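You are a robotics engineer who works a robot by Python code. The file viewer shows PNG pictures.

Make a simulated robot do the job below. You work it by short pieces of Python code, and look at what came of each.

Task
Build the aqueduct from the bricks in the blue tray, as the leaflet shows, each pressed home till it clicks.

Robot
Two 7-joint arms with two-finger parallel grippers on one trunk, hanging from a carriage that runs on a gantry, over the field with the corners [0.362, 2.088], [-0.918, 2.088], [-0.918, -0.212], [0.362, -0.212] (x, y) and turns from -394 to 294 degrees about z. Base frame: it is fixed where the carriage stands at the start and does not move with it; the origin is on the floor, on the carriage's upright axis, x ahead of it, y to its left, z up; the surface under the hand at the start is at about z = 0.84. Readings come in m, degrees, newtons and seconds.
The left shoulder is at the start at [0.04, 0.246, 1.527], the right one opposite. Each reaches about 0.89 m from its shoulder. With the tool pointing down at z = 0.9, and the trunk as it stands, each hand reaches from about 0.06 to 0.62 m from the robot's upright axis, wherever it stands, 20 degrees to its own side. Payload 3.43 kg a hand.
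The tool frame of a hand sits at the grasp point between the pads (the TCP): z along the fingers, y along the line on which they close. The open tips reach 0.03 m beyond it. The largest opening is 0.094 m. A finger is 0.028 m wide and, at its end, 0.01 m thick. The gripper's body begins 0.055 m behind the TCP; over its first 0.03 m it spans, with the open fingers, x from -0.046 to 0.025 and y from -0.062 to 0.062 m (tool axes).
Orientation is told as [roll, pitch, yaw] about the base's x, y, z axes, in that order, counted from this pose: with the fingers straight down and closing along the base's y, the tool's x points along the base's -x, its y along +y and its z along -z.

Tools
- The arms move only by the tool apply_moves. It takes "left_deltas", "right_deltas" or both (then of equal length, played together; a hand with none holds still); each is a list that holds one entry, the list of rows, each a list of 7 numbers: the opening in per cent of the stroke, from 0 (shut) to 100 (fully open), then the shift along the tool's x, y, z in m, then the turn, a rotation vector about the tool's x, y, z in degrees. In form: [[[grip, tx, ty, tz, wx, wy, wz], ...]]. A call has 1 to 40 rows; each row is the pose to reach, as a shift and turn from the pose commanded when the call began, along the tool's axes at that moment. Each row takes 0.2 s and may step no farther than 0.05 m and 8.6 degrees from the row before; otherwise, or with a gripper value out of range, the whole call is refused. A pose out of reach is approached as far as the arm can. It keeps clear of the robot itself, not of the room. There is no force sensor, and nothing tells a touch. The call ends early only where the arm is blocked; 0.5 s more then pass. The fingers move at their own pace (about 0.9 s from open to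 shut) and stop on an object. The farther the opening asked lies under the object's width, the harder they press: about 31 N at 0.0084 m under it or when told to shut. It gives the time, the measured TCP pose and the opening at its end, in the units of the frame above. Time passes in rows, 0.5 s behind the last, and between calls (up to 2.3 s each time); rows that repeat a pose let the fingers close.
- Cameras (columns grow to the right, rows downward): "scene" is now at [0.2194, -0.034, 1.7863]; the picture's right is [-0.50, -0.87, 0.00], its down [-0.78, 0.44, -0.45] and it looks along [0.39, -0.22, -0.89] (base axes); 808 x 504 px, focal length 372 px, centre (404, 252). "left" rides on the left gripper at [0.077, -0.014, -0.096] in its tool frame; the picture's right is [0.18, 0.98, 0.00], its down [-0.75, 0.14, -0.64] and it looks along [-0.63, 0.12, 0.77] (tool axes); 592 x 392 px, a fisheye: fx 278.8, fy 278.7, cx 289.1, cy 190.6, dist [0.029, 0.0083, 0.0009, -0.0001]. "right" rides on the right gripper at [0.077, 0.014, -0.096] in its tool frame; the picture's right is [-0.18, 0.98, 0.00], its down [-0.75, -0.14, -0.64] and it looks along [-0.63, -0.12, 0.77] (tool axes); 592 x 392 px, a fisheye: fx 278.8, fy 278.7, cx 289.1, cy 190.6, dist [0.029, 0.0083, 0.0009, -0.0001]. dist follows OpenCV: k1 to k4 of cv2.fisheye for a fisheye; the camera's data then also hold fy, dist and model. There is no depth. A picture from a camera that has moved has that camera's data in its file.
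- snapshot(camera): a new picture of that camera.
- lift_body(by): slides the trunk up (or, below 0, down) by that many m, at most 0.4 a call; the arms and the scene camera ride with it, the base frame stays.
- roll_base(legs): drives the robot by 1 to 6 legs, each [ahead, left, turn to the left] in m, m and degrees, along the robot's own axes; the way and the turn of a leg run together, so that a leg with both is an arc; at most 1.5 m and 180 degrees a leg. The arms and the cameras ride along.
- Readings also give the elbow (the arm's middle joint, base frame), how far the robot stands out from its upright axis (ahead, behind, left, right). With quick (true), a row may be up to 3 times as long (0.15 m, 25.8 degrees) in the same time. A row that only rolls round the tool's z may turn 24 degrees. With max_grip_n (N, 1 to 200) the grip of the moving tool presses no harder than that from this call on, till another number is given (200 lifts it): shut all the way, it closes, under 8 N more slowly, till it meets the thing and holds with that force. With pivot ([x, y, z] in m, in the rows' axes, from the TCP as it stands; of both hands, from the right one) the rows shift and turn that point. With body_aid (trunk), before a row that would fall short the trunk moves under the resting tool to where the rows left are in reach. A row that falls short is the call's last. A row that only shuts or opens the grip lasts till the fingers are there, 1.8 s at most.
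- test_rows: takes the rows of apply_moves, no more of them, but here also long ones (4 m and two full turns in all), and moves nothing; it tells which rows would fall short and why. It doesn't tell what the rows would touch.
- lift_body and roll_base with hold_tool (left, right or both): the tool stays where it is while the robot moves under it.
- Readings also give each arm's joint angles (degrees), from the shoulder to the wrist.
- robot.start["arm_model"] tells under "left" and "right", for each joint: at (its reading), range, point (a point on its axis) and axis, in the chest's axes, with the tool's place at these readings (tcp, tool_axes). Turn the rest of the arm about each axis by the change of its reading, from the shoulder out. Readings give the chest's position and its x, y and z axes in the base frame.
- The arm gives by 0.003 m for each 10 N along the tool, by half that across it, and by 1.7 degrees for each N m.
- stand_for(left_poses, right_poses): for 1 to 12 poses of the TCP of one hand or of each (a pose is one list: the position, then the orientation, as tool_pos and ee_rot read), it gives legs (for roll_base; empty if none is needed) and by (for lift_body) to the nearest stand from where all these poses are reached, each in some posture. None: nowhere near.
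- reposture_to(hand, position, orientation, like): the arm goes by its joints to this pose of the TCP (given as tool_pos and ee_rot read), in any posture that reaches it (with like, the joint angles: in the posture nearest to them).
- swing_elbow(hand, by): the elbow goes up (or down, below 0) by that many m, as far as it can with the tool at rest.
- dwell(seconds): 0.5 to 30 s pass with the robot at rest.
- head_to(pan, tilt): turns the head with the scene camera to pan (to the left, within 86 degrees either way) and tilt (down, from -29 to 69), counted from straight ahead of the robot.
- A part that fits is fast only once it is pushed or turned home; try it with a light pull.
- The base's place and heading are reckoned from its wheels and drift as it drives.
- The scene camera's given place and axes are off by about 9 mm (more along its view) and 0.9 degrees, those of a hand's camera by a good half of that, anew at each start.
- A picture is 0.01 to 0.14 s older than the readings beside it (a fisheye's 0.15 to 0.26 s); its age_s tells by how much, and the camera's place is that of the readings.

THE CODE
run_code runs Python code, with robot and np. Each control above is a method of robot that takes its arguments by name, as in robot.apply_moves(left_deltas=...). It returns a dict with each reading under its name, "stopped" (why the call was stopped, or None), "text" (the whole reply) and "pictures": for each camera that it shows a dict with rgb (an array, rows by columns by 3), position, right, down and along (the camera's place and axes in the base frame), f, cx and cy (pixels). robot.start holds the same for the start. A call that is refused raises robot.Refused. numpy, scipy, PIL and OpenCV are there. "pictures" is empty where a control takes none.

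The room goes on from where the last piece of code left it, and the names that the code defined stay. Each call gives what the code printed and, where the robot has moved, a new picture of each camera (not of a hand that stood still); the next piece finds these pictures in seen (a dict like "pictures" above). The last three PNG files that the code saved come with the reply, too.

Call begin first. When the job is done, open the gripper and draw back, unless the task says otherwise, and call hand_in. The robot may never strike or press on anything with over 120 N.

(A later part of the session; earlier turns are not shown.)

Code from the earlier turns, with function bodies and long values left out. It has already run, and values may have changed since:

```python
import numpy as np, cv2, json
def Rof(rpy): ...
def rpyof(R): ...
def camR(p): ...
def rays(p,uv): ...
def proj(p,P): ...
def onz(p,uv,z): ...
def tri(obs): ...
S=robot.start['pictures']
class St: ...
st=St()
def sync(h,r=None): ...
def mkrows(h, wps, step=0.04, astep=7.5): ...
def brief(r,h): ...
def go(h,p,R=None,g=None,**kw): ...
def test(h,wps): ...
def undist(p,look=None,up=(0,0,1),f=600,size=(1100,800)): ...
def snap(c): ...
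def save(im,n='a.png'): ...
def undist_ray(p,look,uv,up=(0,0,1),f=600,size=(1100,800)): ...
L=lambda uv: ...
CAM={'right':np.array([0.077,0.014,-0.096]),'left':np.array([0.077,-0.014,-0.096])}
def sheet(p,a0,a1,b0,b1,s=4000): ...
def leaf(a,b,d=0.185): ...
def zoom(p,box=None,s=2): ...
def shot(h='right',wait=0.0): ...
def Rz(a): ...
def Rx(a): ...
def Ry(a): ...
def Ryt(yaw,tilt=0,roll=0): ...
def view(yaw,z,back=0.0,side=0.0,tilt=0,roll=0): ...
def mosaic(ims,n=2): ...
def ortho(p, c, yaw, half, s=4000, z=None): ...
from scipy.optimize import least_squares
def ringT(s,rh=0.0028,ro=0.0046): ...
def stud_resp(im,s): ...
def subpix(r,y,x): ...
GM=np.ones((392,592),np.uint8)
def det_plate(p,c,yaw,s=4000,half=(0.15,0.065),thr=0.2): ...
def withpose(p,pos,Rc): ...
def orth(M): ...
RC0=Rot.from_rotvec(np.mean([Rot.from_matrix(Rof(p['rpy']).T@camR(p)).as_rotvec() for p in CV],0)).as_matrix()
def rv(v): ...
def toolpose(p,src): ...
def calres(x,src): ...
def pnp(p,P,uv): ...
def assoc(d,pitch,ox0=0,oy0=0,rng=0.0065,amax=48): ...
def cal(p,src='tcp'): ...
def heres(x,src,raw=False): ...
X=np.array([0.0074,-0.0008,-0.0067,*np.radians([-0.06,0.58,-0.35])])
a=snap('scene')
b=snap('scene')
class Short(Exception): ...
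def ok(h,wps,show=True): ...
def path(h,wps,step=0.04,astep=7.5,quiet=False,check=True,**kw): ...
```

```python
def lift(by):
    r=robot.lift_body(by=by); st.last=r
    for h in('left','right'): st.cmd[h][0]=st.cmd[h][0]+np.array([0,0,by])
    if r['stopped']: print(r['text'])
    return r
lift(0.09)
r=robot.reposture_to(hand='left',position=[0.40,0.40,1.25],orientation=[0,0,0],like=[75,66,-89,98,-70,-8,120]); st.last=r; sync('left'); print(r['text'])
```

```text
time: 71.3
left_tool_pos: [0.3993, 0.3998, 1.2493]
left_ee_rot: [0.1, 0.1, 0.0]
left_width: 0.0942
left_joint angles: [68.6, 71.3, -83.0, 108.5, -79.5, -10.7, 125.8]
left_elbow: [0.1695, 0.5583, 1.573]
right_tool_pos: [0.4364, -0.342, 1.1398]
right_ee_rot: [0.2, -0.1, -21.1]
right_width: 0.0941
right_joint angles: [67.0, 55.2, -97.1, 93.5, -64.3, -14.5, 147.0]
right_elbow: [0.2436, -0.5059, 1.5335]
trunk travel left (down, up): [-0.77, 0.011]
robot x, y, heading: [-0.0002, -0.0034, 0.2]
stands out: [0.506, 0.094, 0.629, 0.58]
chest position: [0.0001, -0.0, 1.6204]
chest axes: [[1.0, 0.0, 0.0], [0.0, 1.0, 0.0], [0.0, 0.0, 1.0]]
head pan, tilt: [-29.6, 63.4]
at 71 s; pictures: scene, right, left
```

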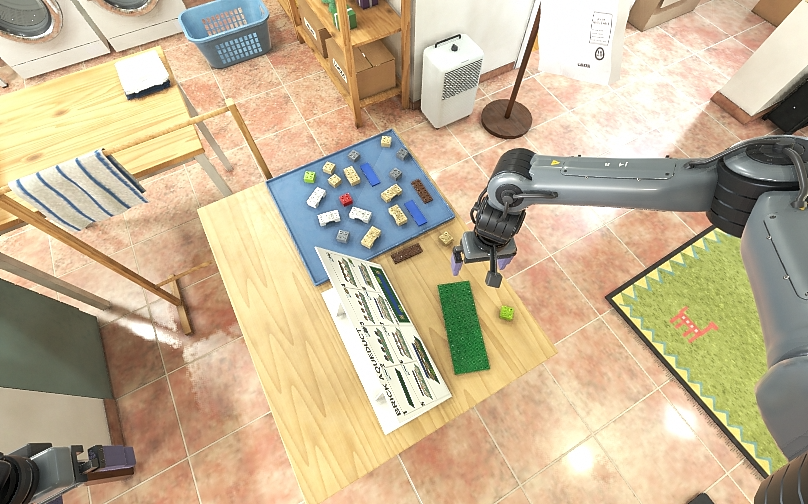

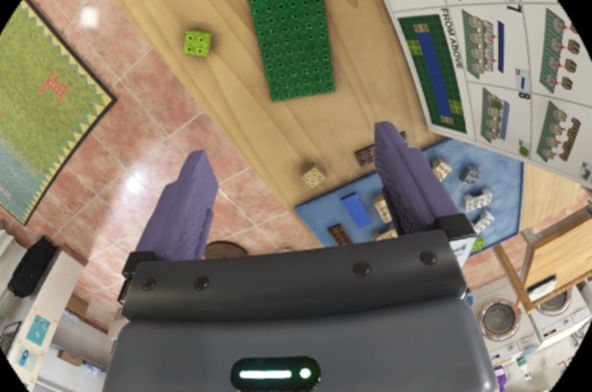

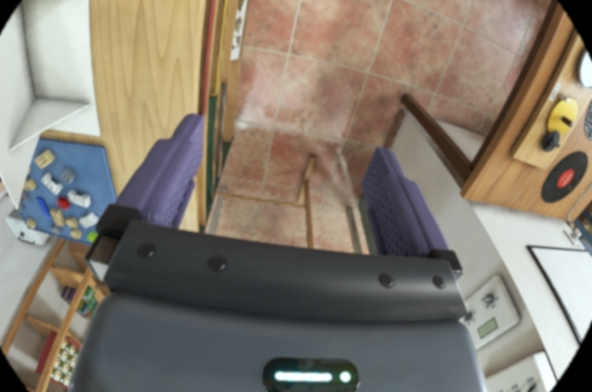

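```python
print('pillar',onz(a,[(335,283),(303,313),(384,238),(407,299)],0.0))
for R in (Ryt(225,-45),Ryt(225,-25),Ryt(225,0)):
    w=[((0.40,0.40,1.25),Ryt(-70),100),((0.40,0.40,1.25),R,100)]
    if ok('left',w): path('left',w); break
print(st.last['text'])
```

```text
pillar [[1.0401 1.1163 0.    ]
 [0.785  1.1251 0.    ]
 [1.4933 1.0956 0.    ]
 [1.193  0.7041 0.    ]]
t 76.0 left [0.4016, 0.4001, 1.2514] [0.3, -45.1, -135.1] w 0.0942 stopped None
time: 76.0
left_tool_pos: [0.4016, 0.4001, 1.2514]
left_ee_rot: [0.3, -45.1, -135.1]
left_width: 0.0942
left_joint angles: [88.7, 48.9, -125.5, 64.8, -84.8, 52.8, -41.6]
left_elbow: [0.2788, 0.4838, 1.5964]
right_tool_pos: [0.4361, -0.3417, 1.1394]
right_ee_rot: [0.2, 0.0, -21.1]
right_width: 0.0941
right_joint angles: [66.9, 55.1, -97.2, 93.5, -64.3, -14.5, 147.0]
right_elbow: [0.2436, -0.5059, 1.5335]
left joints allow a turn about the tool's z of: [140.0, -210.0]
trunk travel left (down, up): [-0.77, 0.011]
robot x, y, heading: [-0.0002, -0.0034, 0.2]
stands out: [0.586, 0.094, 0.564, 0.58]
chest position: [-0.0001, 0.0001, 1.6206]
chest axes: [[1.0, 0.0001, -0.0002], [-0.0001, 1.0, 0.0001], [0.0002, -0.0001, 1.0]]
head pan, tilt: [-29.6, 63.4]
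at 76 s; pictures: scene, left
```

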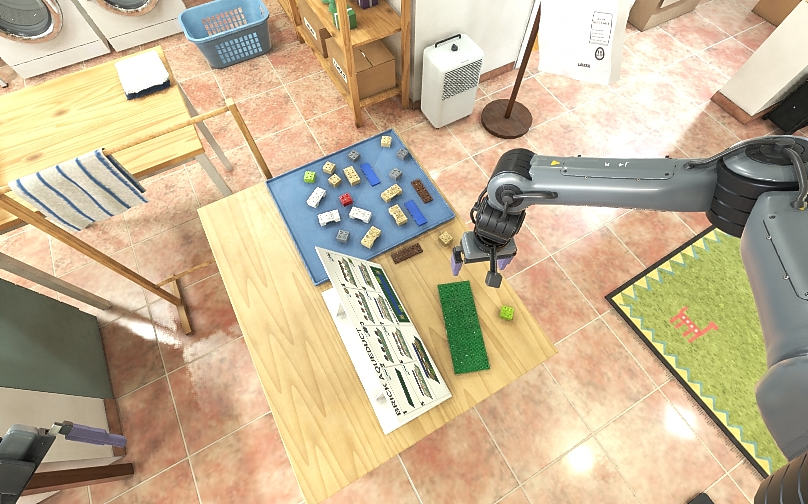

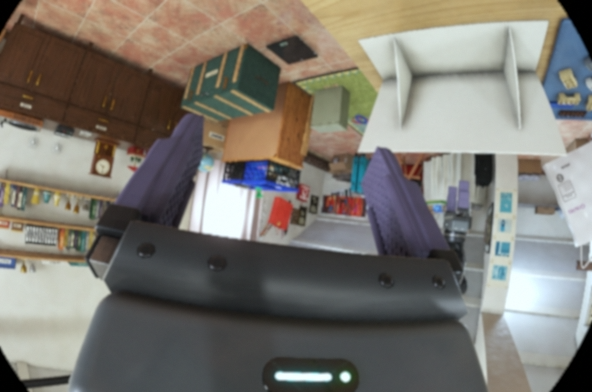

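```python
w=[((0.40,0.40,1.25),Ryt(275,-40),100)]
if ok('left',w): path('left',w)
p=shot('left',0.5)
im=zoom(p).copy()
for z in np.arange(1.2,1.7,0.1):
    uv=proj(p,(0,0,z))[0]*2; cv2.circle(im,(int(uv[0]),int(uv[1])),3,(255,0,0),-1); cv2.putText(im,'%.1f'%z,(int(uv[0])+5,int(uv[1])),0,0.5,(255,0,0),1)
save(im)
```

```text
t 77.8 left [0.4022, 0.3999, 1.251] [0.1, -39.8, -85.2] w 0.0942 stopped None
at 78 s; pictures: scene, left, a.png
```

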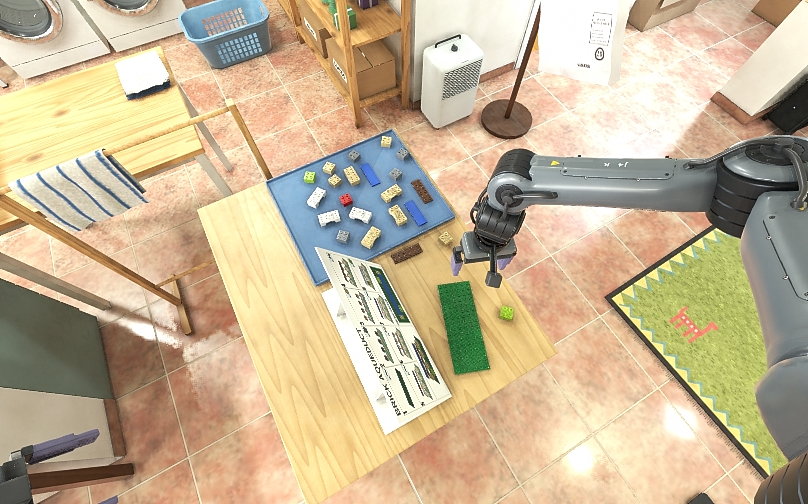

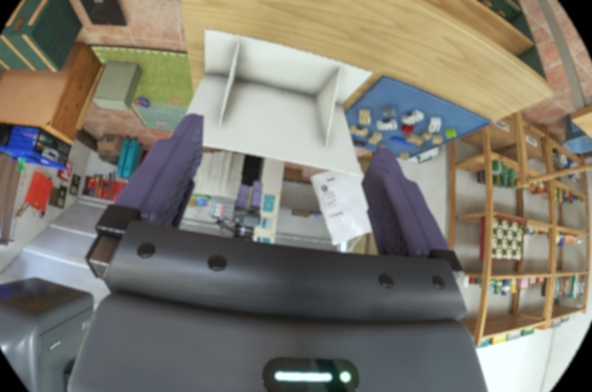

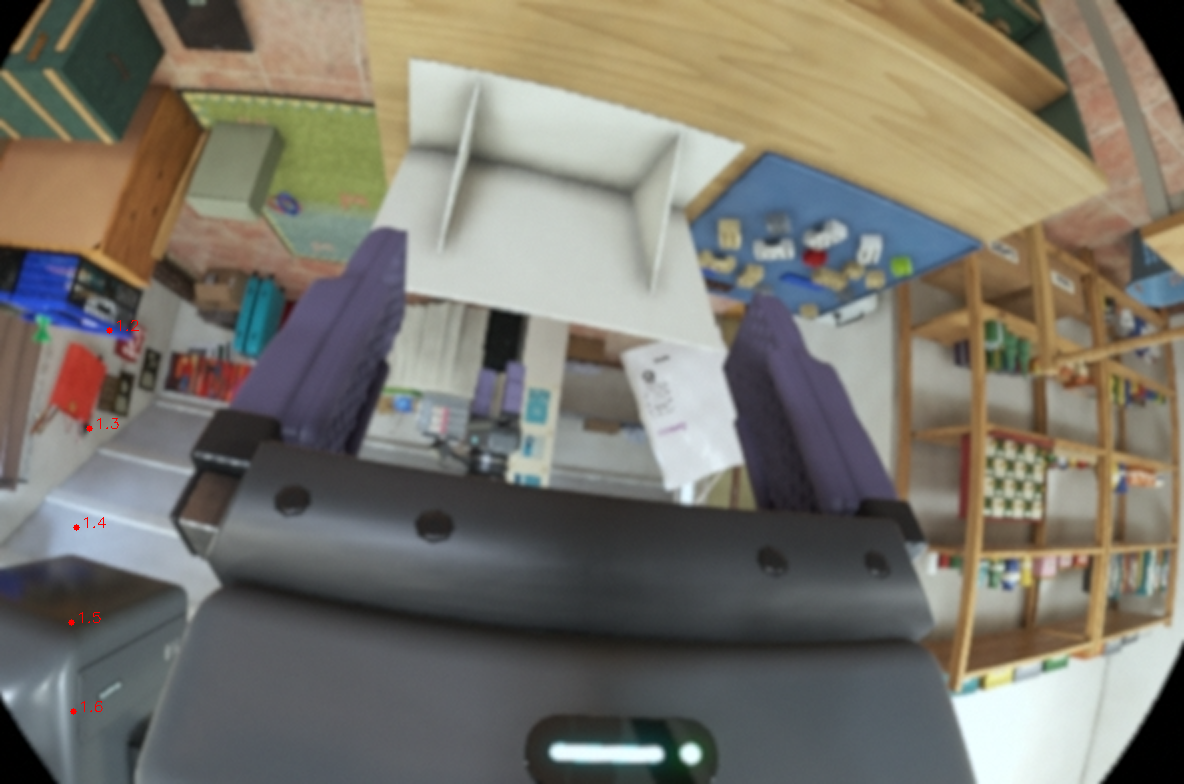

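```python
path('left',[((0.40,0.40,1.27),Ryt(-40),100),((0.33,0.42,1.32),Ryt(0),100)])
names=dict(g1=(338,221),g2=(394,156),g3=(402,135),g4=(349,137),t1=(449,223),t2=(329,163),t3=(323,149),t4=(384,122),a1=(368,221),a2=(397,198),a3=(389,175),a4=(347,157),w1=(356,198),w2=(322,202),w3=(310,180),b1=(416,196),b2=(367,156),p1=(407,239),p2=(422,173),l1=(515,303),l2=(302,159),red=(341,183))
B0={n:onz(S['scene'],uv,0.858)[0] for n,uv in names.items()}
for n,v in B0.items(): print(n,v)
poses=[[*B0[n][:2],0.875,0,0,0] for n in('g1','g3','t4','l2','p2')]
print(robot.stand_for(right_poses=[[float(x) for x in q] for q in poses])['text'])
print(robot.stand_for(right_poses=[[float(x) for x in q] for q in poses]+[[0.3,-0.28,0.88,0,0,-21],[0.48,-0.35,0.97,0,0,-21]])['text'])
```

```text
t 81.5 left [0.3307, 0.4188, 1.3201] [0.0, 0.0, -0.2] w 0.0942 stopped None
g1 [ 0.8067 -0.1484  0.858 ]
g2 [ 0.9383 -0.408   0.858 ]
g3 [ 1.0033 -0.4744  0.858 ]
g4 [ 1.0824 -0.3182  0.858 ]
t1 [ 0.6407 -0.4252  0.858 ]
t2 [ 1.0156 -0.2153  0.858 ]
t3 [ 1.0778 -0.2225  0.858 ]
t4 [ 1.0842 -0.4504  0.858 ]
a1 [ 0.7634 -0.2242  0.858 ]
a2 [ 0.7919 -0.337   0.858 ]
a3 [ 0.8796 -0.3576  0.858 ]
a4 [ 1.0093 -0.2755  0.858 ]
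w1 [ 0.8531 -0.2299  0.858 ]
w2 [ 0.8906 -0.1352  0.858 ]
w3 [ 0.9838 -0.1365  0.858 ]
b1 [ 0.7698 -0.3903  0.858 ]
b2 [ 0.9812 -0.3329  0.858 ]
p1 [ 0.6553 -0.293   0.858 ]
p2 [ 0.8353 -0.4507  0.858 ]
l1 [ 0.3507 -0.4427  0.858 ]
l2 [ 1.0731 -0.1473  0.858 ]
red [ 0.9259 -0.2147  0.858 ]
legs: [[0.3586, -0.2116, 0.0], [0.0, 0.0, 60.0]]
by: -0.3
legs: [[0.3586, -0.075, 0.0], [0.0, 0.0, 60.0]]
by: -0.3
at 81 s; pictures: scene, left
```

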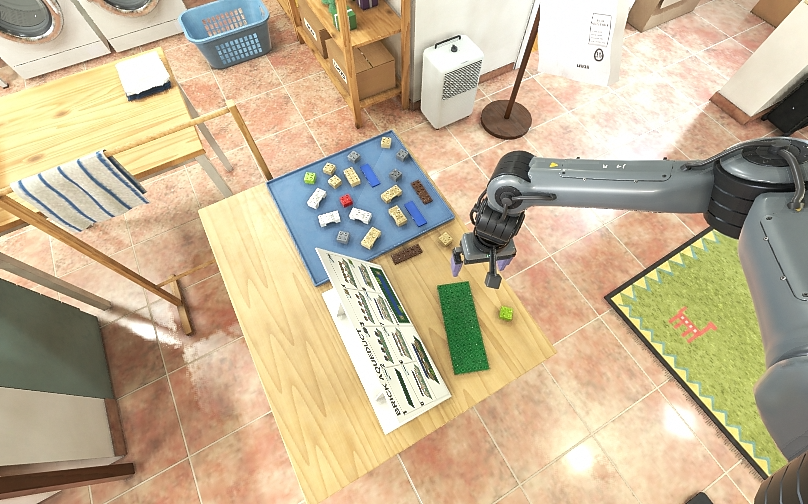

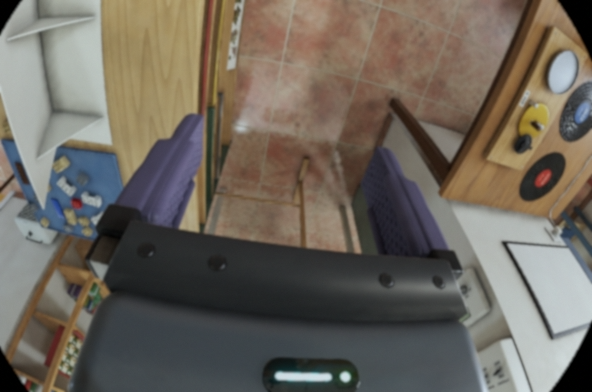

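```python
sc=seen['scene']
print('sheet',tri([(S['scene'],(545,55)),(sc,(539,72))]),tri([(S['scene'],(631,65)),(sc,(619,83))]), 'post',onz(sc,(505,120),0.02))
def drive(legs):
    r=robot.roll_base(legs=[[float(x) for x in l] for l in legs]); st.last=r; sync('left'); sync('right')
    print('base',r['robot x, y, heading'],'tcp',r['right_tool_pos'],r['right_ee_rot'],r['stopped'])
    if r['stopped']: print(r['text']); raise Short('drive')
    return r
def to_stand(x,y,hd,turn_first=False):
    bx,by,bh=st.last['robot x, y, heading']
    d=np.array([x-bx,y-by,0]); legs=[]
    if turn_first:
        if abs(hd-bh)>1: legs.append([0,0,hd-bh]); bh=hd
        l=Rz(bh).T@d
        if np.hypot(*l[:2])>0.005: legs.append([l[0],l[1],0])
    else:
        l=Rz(bh).T@d
        if np.hypot(*l[:2])>0.005: legs.append([l[0],l[1],0])
        if abs(hd-bh)>1: legs.append([0,0,hd-bh])
    if legs: return drive(legs)
go('right',(0.40,-0.38,1.27),Ryt(-21))
lift(-0.21); print(st.last['text'])
```

```text
sheet [ 1.2829 -1.3986  0.6505] [ 0.9934 -1.6094  0.7074] post [[ 1.5663 -1.5936  0.02  ]]
t 82.8 right [0.4009, -0.3815, 1.2704] [0.2, -0.2, -21.1] w 0.0941 stopped None
time: 85.6
left_tool_pos: [0.3302, 0.4198, 1.1113]
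left_ee_rot: [0.0, -0.1, 0.2]
left_width: 0.0942
left_joint angles: [87.9, 85.2, -96.1, 124.9, -83.3, -4.9, 129.6]
left_elbow: [0.0992, 0.5816, 1.4131]
right_tool_pos: [0.4011, -0.3804, 1.0608]
right_ee_rot: [0.2, -0.1, -21.1]
right_width: 0.0941
right_joint angles: [78.0, 69.7, -92.4, 110.9, -78.5, -8.8, 151.6]
right_elbow: [0.1828, -0.5558, 1.3859]
trunk travel left (down, up): [-0.57, 0.211]
robot x, y, heading: [-0.0002, -0.0034, 0.2]
stands out: [0.468, 0.094, 0.652, 0.624]
chest position: [0.0007, -0.0001, 1.42]
chest axes: [[1.0, 0.0, 0.0001], [0.0, 1.0, 0.0001], [-0.0001, -0.0001, 1.0]]
head pan, tilt: [-29.6, 63.4]
at 86 s; pictures: scene, right, left
```

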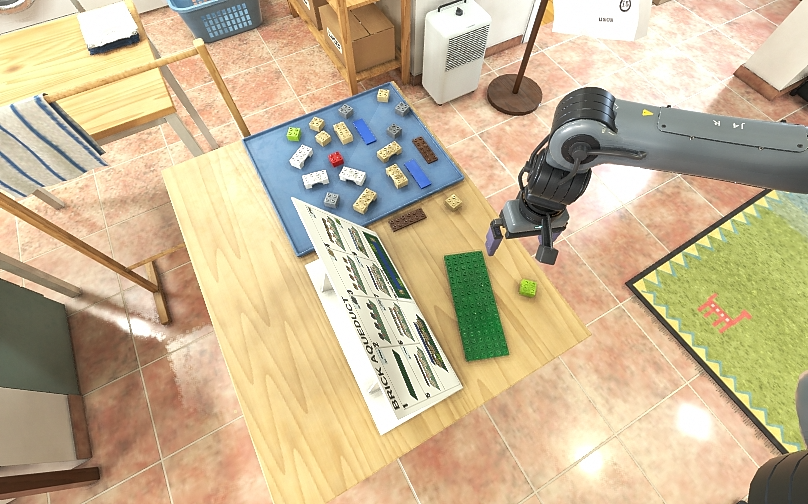

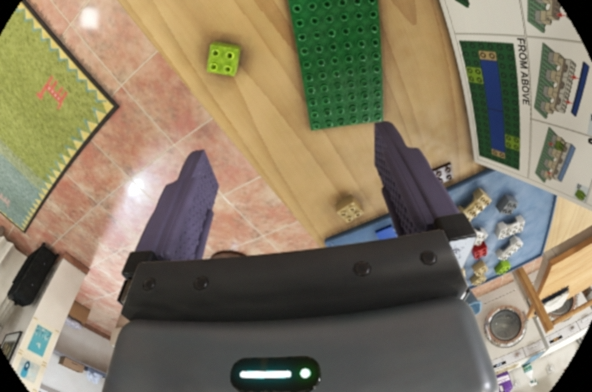

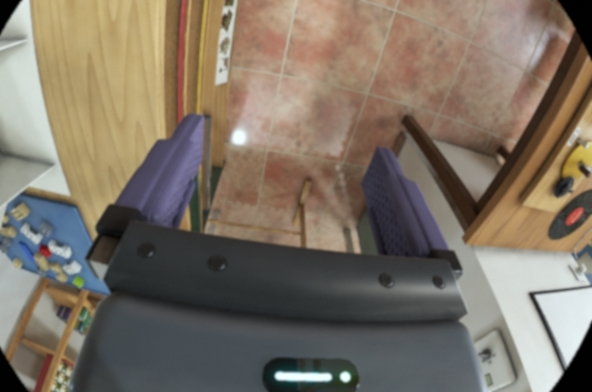

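```python
to_stand(0.35,-0.18,52)
print(st.last['text'])
st.last=robot.head_to(pan=-60,tilt=60)
```

```text
base [0.3441, -0.1778, 52.4] tcp [0.8938, -0.09, 1.0604] [0.1, 0.0, 31.2] None
time: 90.3
left_tool_pos: [0.2173, 0.342, 1.1108]
left_ee_rot: [0.0, -0.1, 52.5]
left_width: 0.0942
left_joint angles: [87.8, 85.3, -96.1, 124.9, -83.2, -5.0, 129.5]
left_elbow: [-0.0515, 0.26, 1.4125]
right_tool_pos: [0.8938, -0.09, 1.0604]
right_ee_rot: [0.1, 0.0, 31.2]
right_width: 0.0941
right_joint angles: [78.0, 69.6, -92.4, 110.9, -78.6, -8.7, 151.6]
right_elbow: [0.8973, -0.3703, 1.3874]
trunk travel left (down, up): [-0.572, 0.209]
robot x, y, heading: [0.3441, -0.1778, 52.4]
stands out: [0.469, 0.094, 0.652, 0.624]
chest position: [0.3467, -0.1755, 1.4192]
chest axes: [[0.6119, 0.791, 0.0], [-0.791, 0.6119, 0.0002], [0.0002, -0.0001, 1.0]]
head pan, tilt: [-29.6, 63.4]
at 92 s; pictures: scene, right, left
```

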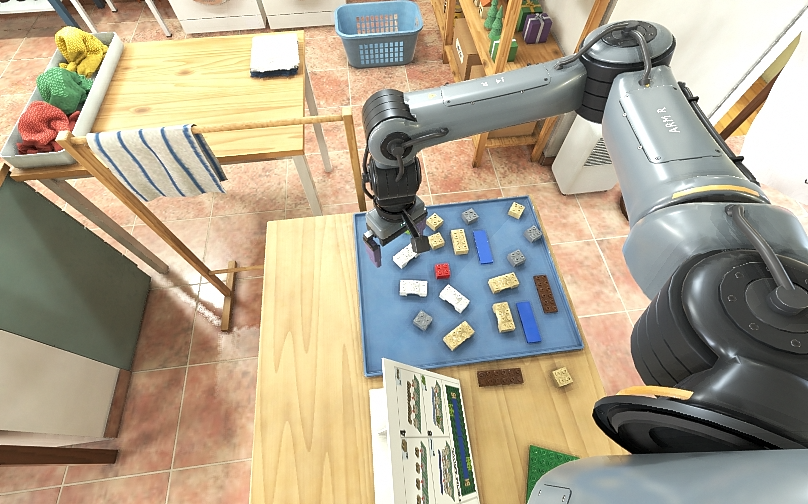

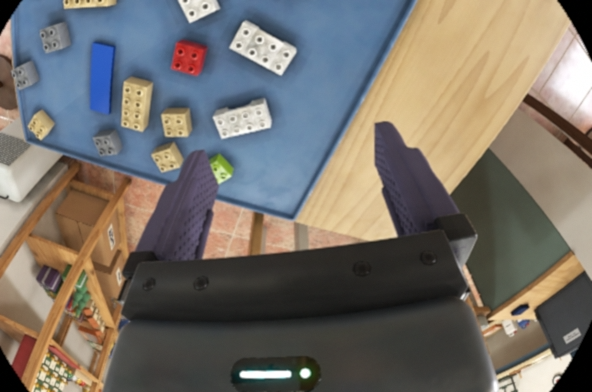

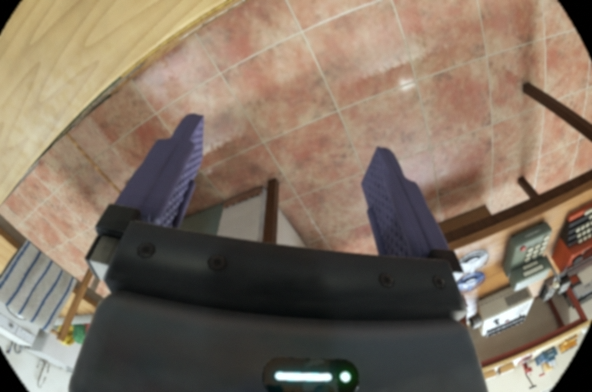

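```python
TV=[]
for q in [(0.86,-0.20,0.99),(1.01,-0.22,0.99),(1.02,-0.42,0.99),(0.83,-0.42,0.99)]:
    go('right',q,Ryt(85)); TV.append(shot(wait=0.5))
save(mosaic([p['rgb'] for p in TV]),'a.png')
def fuse(ps,c,half,s,yaw=0,masks=None):
    a,b=np.meshgrid(np.arange(-half[0],half[0],1/s),-np.arange(-half[1],half[1],1/s))
    R=Rz(yaw); P=(np.array(c)+a[...,None]*R[:,0]+b[...,None]*R[:,1]).reshape(-1,3)
    best=np.full(a.shape,-1.);out=np.zeros(a.shape+(3,),np.uint8)
    for p in ps:
        m=proj(p,P).reshape(*a.shape,2).astype(np.float32)
        im=cv2.remap(p['rgb'],m[...,0],m[...,1],cv2.INTER_CUBIC); v=cv2.remap(GM,m[...,0],m[...,1],cv2.INTER_NEAREST)
        d=P-p['position']; w=(-d[:,2]/np.linalg.norm(d,axis=1)).reshape(a.shape)*v*(np.hypot(m[...,0]-289,m[...,1]-190)<300)
        k=w>best; out[k]=im[k]; best[k]=w[k]
    return out
im=fuse([cal(p) for p in TV],(0.88,-0.28,0.865),(0.28,0.25),2000)
for x in np.arange(0.6,1.17,0.1): cv2.putText(im,'%.1f'%x,(int((x-0.6)*2000),15),0,0.5,(255,0,0),1); cv2.line(im,(int((x-0.6)*2000),0),(int((x-0.6)*2000),25),(255,0,0))
for y in np.arange(-0.5,-0.05,0.1): cv2.putText(im,'%.1f'%y,(0,int((-0.03-y)*2000)),0,0.5,(255,0,0),1)
save(im,'b.png')
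```

```text
t 93.7 right [0.8612, -0.2026, 0.9885] [0.0, 0.0, 85.0] w 0.0941 stopped None
t 95.6 right [1.0096, -0.2208, 0.9901] [0.0, 0.1, 84.9] w 0.0941 stopped None
t 97.8 right [1.0217, -0.4225, 0.9905] [0.0, 0.0, 84.9] w 0.0941 stopped None
t 99.7 right [0.832, -0.4207, 0.9898] [-0.2, 0.2, 84.9] w 0.0941 stopped None
at 100 s; pictures: scene, right, a.png, b.png
```

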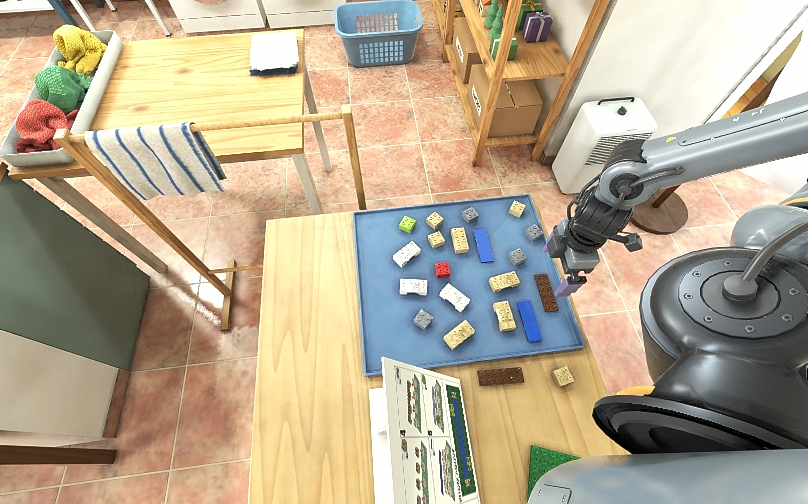

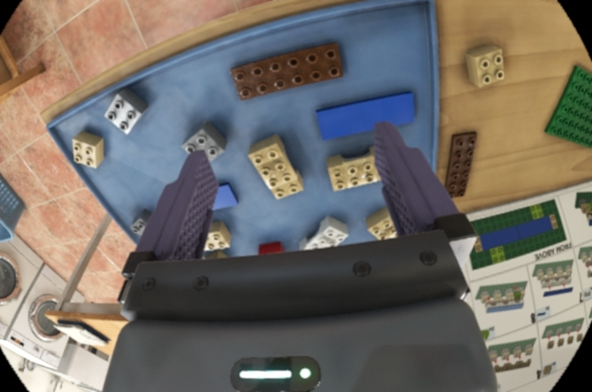

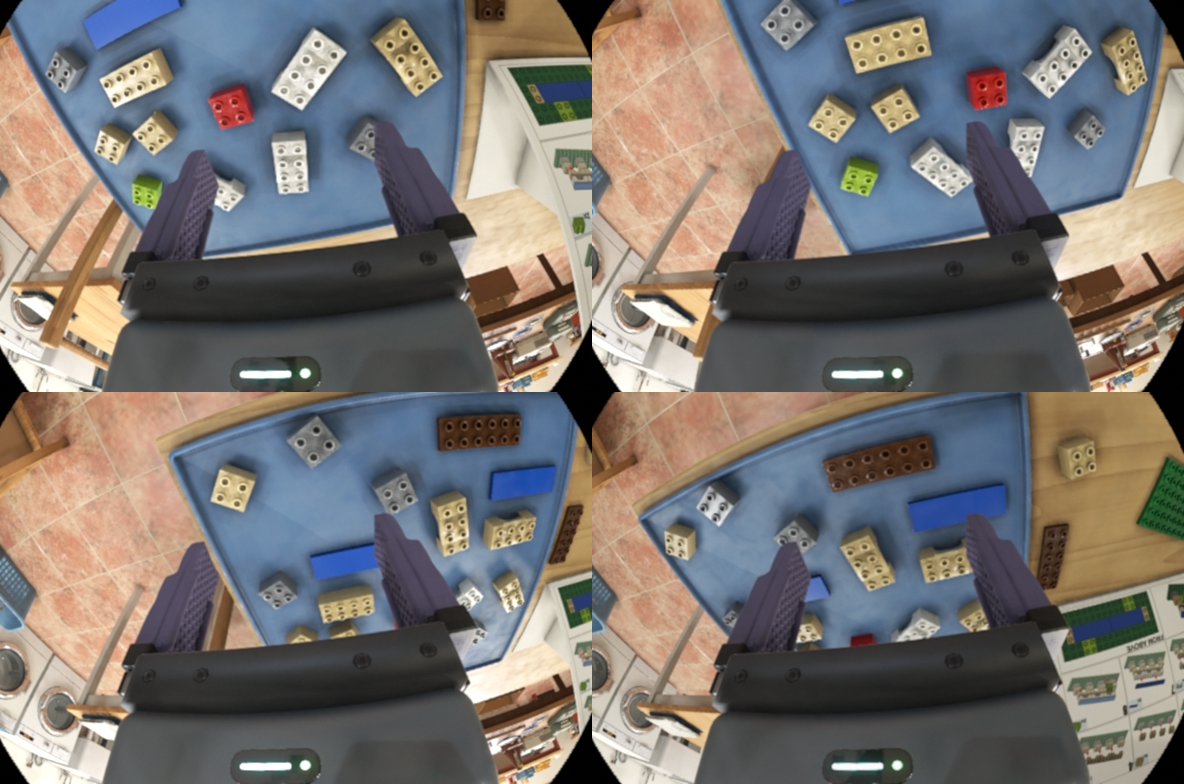

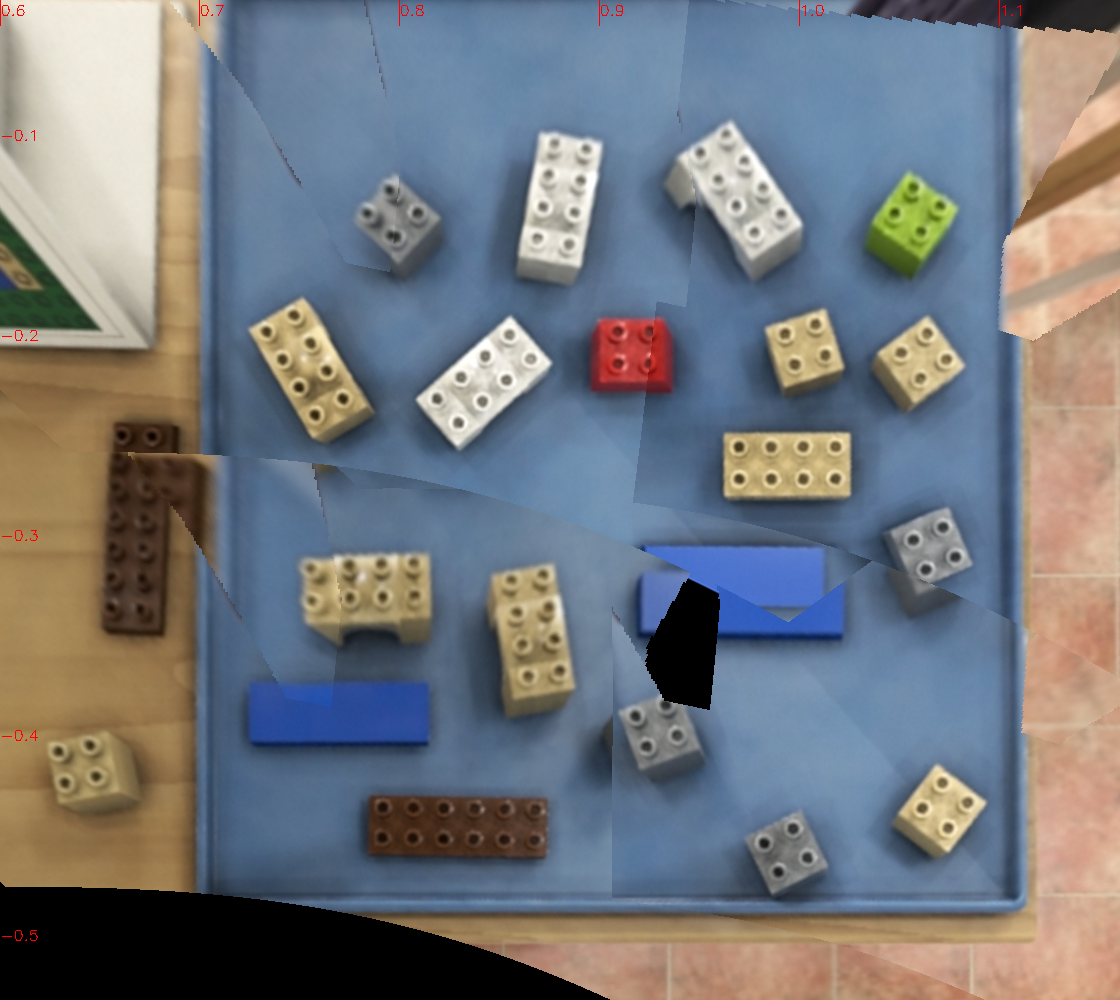

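```python
def studs(nx,ny): return np.array([((i-(nx-1)/2)*0.016,(j-(ny-1)/2)*0.016,0) for i in range(nx) for j in range(ny)])
def rect(p,t,R,half,s=4000):
    a,b=np.meshgrid(np.arange(-half[0],half[0],1/s),-np.arange(-half[1],half[1],1/s))
    P=np.array(t)+a[...,None]*R[:,0]+b[...,None]*R[:,1]
    m=proj(p,P.reshape(-1,3)).reshape(*a.shape,2).astype(np.float32)
    return cv2.remap(p['rgb'],m[...,0],m[...,1],cv2.INTER_CUBIC),m
def find_studs(p,t,R,L,search=0.004,loc=0.0012,mask=None,thr=0.12,amax=50,s=4000):
    # L: local stud-top centres (z=0 plane). common shift first, then local peaks
    mask=GM if mask is None else mask
    half=(np.abs(L[:,0]).max()+search+0.008,np.abs(L[:,1]).max()+search+0.008)
    im,m=rect(p,t,R,half,s); r=stud_resp(im,s)
    vis=cv2.remap(mask,m[...,0],m[...,1],cv2.INTER_NEAREST); vis=cv2.erode(vis,np.ones((int(0.006*s),)*2,np.uint8))
    r=r*vis
    px=np.round((L[:,0]+half[0])*s).astype(int); py=np.round((half[1]-L[:,1])*s).astype(int); n=int(search*s)
    acc=sum(np.clip(r[y-n:y+n+1,x-n:x+n+1],-0.3,0.8) for x,y in zip(px,py))
    dy,dx=np.unravel_index(acc.argmax(),acc.shape); dy-=n; dx-=n; k=int(loc*s)
    idx=[];uv=[];sc=[]
    for i,(x,y) in enumerate(zip(px+dx,py+dy)):
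        w=r[y-k:y+k+1,x-k:x+k+1]; yy,xx=np.unravel_index(w.argmax(),w.shape)
        if w.max()<thr or yy in(0,2*k) or xx in(0,2*k): continue
        yy+=y-k; xx+=x-k
        if not vis[yy-2:yy+3,xx-2:xx+3].all(): continue
        fx,fy=subpix(r,yy,xx); P=np.array(t)+R@np.array([fx/s-half[0],half[1]-fy/s,0])
        d=p['position']-P
        if np.degrees(np.arccos(d@R[:,2]/np.linalg.norm(d)))>amax: continue
        idx.append(i); uv.append(proj(p,P)[0]); sc.append(w.max())
    return np.array(idx,int),np.array(uv).reshape(-1,2),np.array(sc)
def fit_flat(ps,pose,L,freez=True,search=0.004,it=3,**kw):
    x=np.array(pose,float)
    for k in range(it):
        ob=[(p,)+find_studs(p,x[:3],Rz(x[3]),L,search=search if k==0 else 0.002,loc=0.002 if k==0 else 0.0012,**kw)[:2] for p in ps]
        ob=[o for o in ob if len(o[1])>=2]
        if not ob: return None,0,0
        z0=x[2]
        def f(y):
            return np.concatenate([(proj(p,np.array([y[0],y[1],y[2] if freez else z0])+L[i]@Rz(y[3]).T)-uv).ravel() for p,i,uv in ob])
        s=least_squares(f,x,loss='soft_l1',f_scale=0.4,x_scale=[1e-3,1e-3,1e-3,1]); x=s.x
        if not freez: x[2]=z0
    return x,sum(len(o[1]) for o in ob),np.sqrt(np.mean(s.fun**2))
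M=dict(g1=(392.5,213,49.6),w2=(562,194,80.3),w3=(740,184,123.5),l2=(917,209,56),a1=(305,365,120.8),w1=(483.5,378,42),red=(633,348,0),t2=(805,344,16),t3=(923.5,355.5,36),a4=(787,463,0),g4=(934,548,23),a2=(362,581,2.5),a3=(536,626,99.3),g2=(656.5,725.5,20),g3=(785,850,25),t4=(944,805.5,52),p2=(460,823,-1),t1=(77.5,764,10),p1=(140,525,87),b1=(339,713,0),b2=(735,585,0))
NX=dict(g=2,t=2,l=2,r=2,a=4,w=4,p=6,b=6)
BR={}
for n,(u,v,yw) in M.items():
    x=np.array([0.6+u/2000,-0.03-v/2000,0.866,yw])
    if n=='p2': x[2]=0.853; x[1]+=0.002; x[0]-=0.001
    if n[0]=='b' or n=='p1': BR[n]=x; continue
    y,k,e=fit_flat([cal(p) for p in TV],x,studs(NX[n[0]],2),amax=45)
    BR[n]=x if y is None else y; print(n,BR[n],k,round(e,2))
```

```text
g1 [ 0.7963 -0.1365  0.866  49.6   ] 0 0
w2 [ 0.8802 -0.1286  0.8682 79.6706] 13 0.19
w3 [  0.9704  -0.1243   0.8686 124.5637] 10 0.22
l2 [ 1.0578 -0.1358  0.8669 54.2038] 4 0.11
a1 [  0.7528  -0.213    0.867  120.398 ] 8 0.08
w1 [ 0.8417 -0.2199  0.8683 41.4413] 16 0.21
red [ 0.9157 -0.2044  0.8684 -0.0132] 8 0.14
t2 [ 1.0022 -0.2035  0.8682 17.4212] 8 0.19
t3 [ 1.061  -0.2086  0.8673 36.278 ] 4 0.04
a4 [ 0.9934 -0.262   0.8681  0.2496] 16 0.26
g4 [ 1.0666 -0.3042  0.8671 23.4298] 10 0.35
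a2 [ 0.783  -0.3228  0.8682  1.9736] 6 0.1
a3 [ 0.8668 -0.345   0.8681 99.8741] 14 0.25
g2 [ 0.9293 -0.3947  0.8693 19.9796] 3 0.03
g3 [ 0.9928 -0.4554  0.8672 25.9402] 8 0.14
t4 [ 1.0716 -0.4332  0.8674 52.2365] 4 0.05
p2 [ 0.83   -0.4391  0.8548 -0.8805] 24 0.33
t1 [ 0.6383 -0.4117  0.8649 11.5565] 4 0.03
at 100 s; pictures: none, as the robot has not moved
```

```python
def boxpts(lo,hi,n=6):
    P=[]
    for a in range(3):
        o=[b for b in range(3) if b!=a]
        for u in(lo,hi):
            for v in(lo,hi):
                e=np.zeros((n,3)); e[:,a]=np.linspace(lo[a],hi[a],n); e[:,o[0]]=u[o[0]]; e[:,o[1]]=v[o[1]]; P.append(e)
    return np.array(P)
def drawbox(im,p,t,R,lo,hi,col,s=1,off=(0,0)):
    for e in boxpts(lo,hi):
        uv=(proj(p,t+e@R.T)-off+0.5)*s-0.5; cv2.polylines(im,[np.round(uv*8).astype(np.int32)],False,col,1,cv2.LINE_AA,3)
def maskbox(m,p,t,R,lo,hi):
    uv=proj(p,t+boxpts(lo,hi).reshape(-1,3)@R.T); cv2.fillConvexPoly(m,cv2.convexHull(np.round(uv).astype(np.int32)),0)
def toolcam(p): return withpose(p,CAM['right']+X[:3],RC0@rv(X[3:6]))
I3=np.eye(3); Z3=np.zeros(3)
def gmask(p):
    m=np.ones((392,592),np.uint8); m[:4]=0; q=toolcam(p); w=p['w']/2
    cv2.fillPoly(m,[np.array([(0,392),(110,330),(118,258),(450,226),(475,300),(592,392)],np.int32)],0)
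    for sg in(-1,1):
        maskbox(m,q,Z3,I3,(-0.0145,sg*w,-0.06),(0.0145,sg*(w+0.02),0.01)); maskbox(m,q,Z3,I3,(-0.0145,sg*w,0.0),(0.0145,sg*(w+0.011),0.0305))
    yy,xx=np.mgrid[:392,:592]; m[np.hypot(xx-289,yy-190)>305]=0
    return m
b=BR['g2']; go('right',(b[0],b[1],0.93),Ryt(b[3]+90),g=50); p=shot(wait=0.5)
im=zoom(p,(150,30,450,260),4).copy(); q=toolcam(p); w=p['w']/2
for sg in(-1,1): drawbox(im,q,Z3,I3,(-0.014,sg*w,-0.03),(0.014,sg*(w+0.01),0.03),(255,255,0),4,(150,30))
save(im); print(p['w'])
print(fit_flat([cal(p)],b,studs(2,2),mask=gmask(p)))
```

```text
t 101.4 right [0.93, -0.3948, 0.9291] [0.1, -0.1, 109.9] w 0.0472 stopped None
0.0472
(array([ 0.9284, -0.3943,  0.8676, 20.1231]), 4, np.float64(0.027835995469621296))
at 102 s; pictures: scene, right, a.png
```

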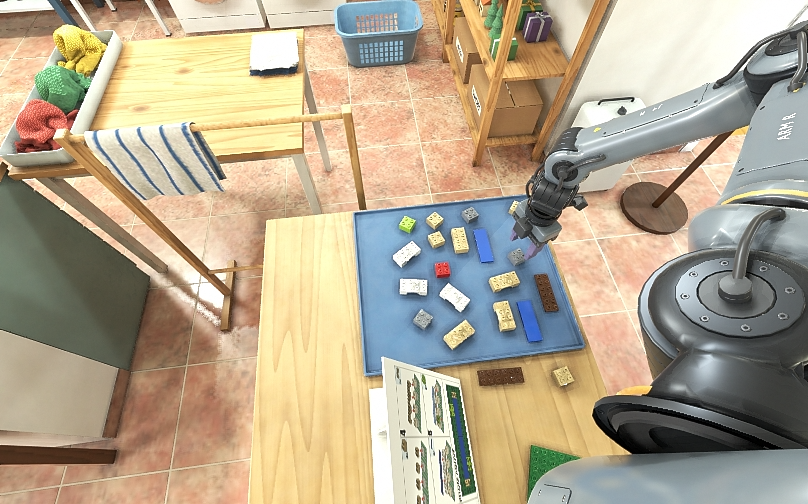

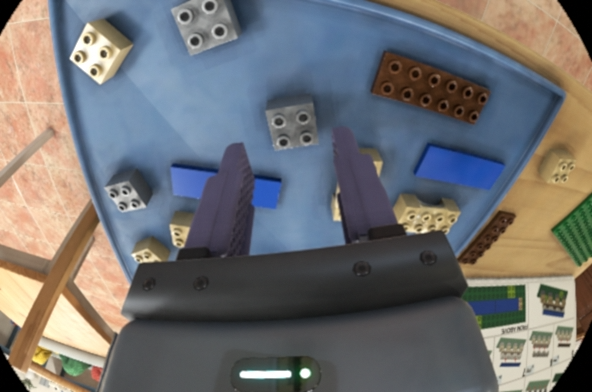

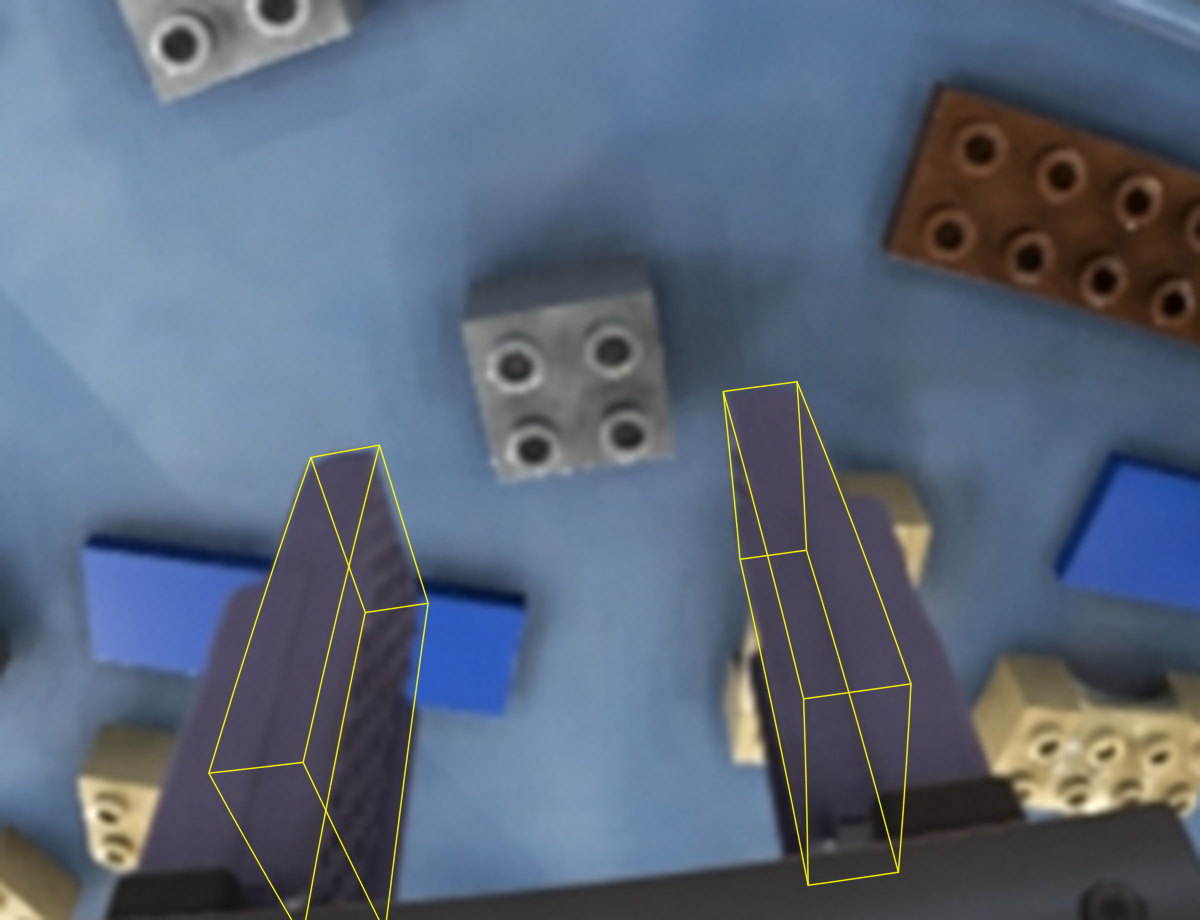

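```python
SH=0.0045
HT=dict(g=0.0192,t=0.0192,l=0.0192,a=0.0192,w=0.0192,p=0.0064,b=0.0064)
def rel_to(p,pos,R):
    # commanded pose that brings the tool (as read in p) to pos,R
    t,Rm=toolpose(p,'tcp'); return st.cmd['right'][0]+(np.array(pos)-t),R
def hold(g,n=3,**kw):
    p,R=st.cmd['right']; return path('right',[(p,R,g)]*n,check=False,quiet=True,**kw)
RB=np.diag([-1.,1,-1])  # brick axes in the tool frame
def inhand(p,kind,zt=None,x0=0.0,show=None):
    q=toolcam(p); L=studs(NX[kind],2); m=gmask(p)
    x=np.array([x0,0,zt,0.0]); 
    for k in range(3):
        R=RB@Rz(x[3]); i,uv,sc=find_studs(q,x[:3],R,L,search=0.005 if k==0 else 0.002,loc=0.002 if k==0 else 0.0012,mask=m,amax=55)
        f=lambda y:np.r_[(proj(q,y[:3]+L[i]@(RB@Rz(y[3])).T)-uv).ravel()/0.15,(y[2]-zt)/0.0006]
        s=least_squares(f,x,loss='soft_l1',f_scale=2,x_scale=[1e-3]*3+[1]); x=s.x
    f2=lambda y:(proj(q,y[:3]+L[i]@(RB@Rz(y[3])).T)-uv).ravel()
    s2=least_squares(f2,x,x_scale=[1e-3]*3+[1])
    print('inhand mm',x[:3]*1000,'yaw %.2f'%x[3],'n',len(i),'rms %.2f'%np.sqrt(np.mean(f2(x)**2)),'| free',s2.x[:3]*1000)
    return x,(i,uv)
def show_hand(p,x,kind,box=(200,70,380,240),s=5):
    im=zoom(p,box,s).copy(); q=toolcam(p); nx=NX[kind]; sh=0 if kind=='b' else SH
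    drawbox(im,q,x[:3],RB@Rz(x[3]),(-nx*0.008+1e-4,-0.0159,-sh-HT[kind]),(nx*0.008-1e-4,0.0159,-sh),(255,255,0),s,box[:2])
    if kind!='b':
      for uv in proj(q,x[:3]+studs(nx,2)@(RB@Rz(x[3])).T):
        cv2.circle(im,tuple(np.round((uv-box[:2]+0.5)*s-0.5).astype(int).tolist()),2,(255,0,0),-1)
    return im
y,k,e=fit_flat([cal(p)],b,studs(2,2),mask=gmask(p))
zb=0.8441
tg,R=rel_to(p,(y[0],y[1],zb+0.008+0.03),Ryt(y[3]+90))
path('right',[(tg+[0,0,0.025],R,50),(tg,R,50,0.012)]); p0=shot(wait=0.5)
x0,_=inhand(p0,'g',0.0143)
hold(0); brief(st.last,'right'); p1=shot(); x1,_=inhand(p1,'g',0.0143)
go('right',tg+[0,0,0.06],step=0.02); p2=shot(wait=0.5); x2,_=inhand(p2,'g',0.0143)
save(np.hstack([show_hand(p0,x0,'g',s=4),show_hand(p2,x2,'g',s=4)]))
```

```text
t 102.9 right [0.9291, -0.3945, 0.8842] [0.0, 0.0, 109.8] w 0.0472 stopped None
inhand mm [-1.2366 -0.152  15.6964] yaw 0.13 n 4 rms 0.17 | free [-1.8074 -0.2249 16.4909]
t 104.6 right [0.9294, -0.3947, 0.884] [0.0, 0.0, 109.8] w 0.0307 stopped None
inhand mm [-1.1759 -0.2213 15.2086] yaw 0.14 n 4 rms 0.16 | free [-1.6154 -0.2832 15.8213]
t 105.7 right [0.9293, -0.3939, 0.9436] [-0.2, 0.0, 109.9] w 0.0307 stopped None
inhand mm [-1.1844 -0.2203 15.221 ] yaw 0.13 n 4 rms 0.15 | free [-1.6255 -0.2813 15.8358]
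at 106 s; pictures: scene, right, a.png
```

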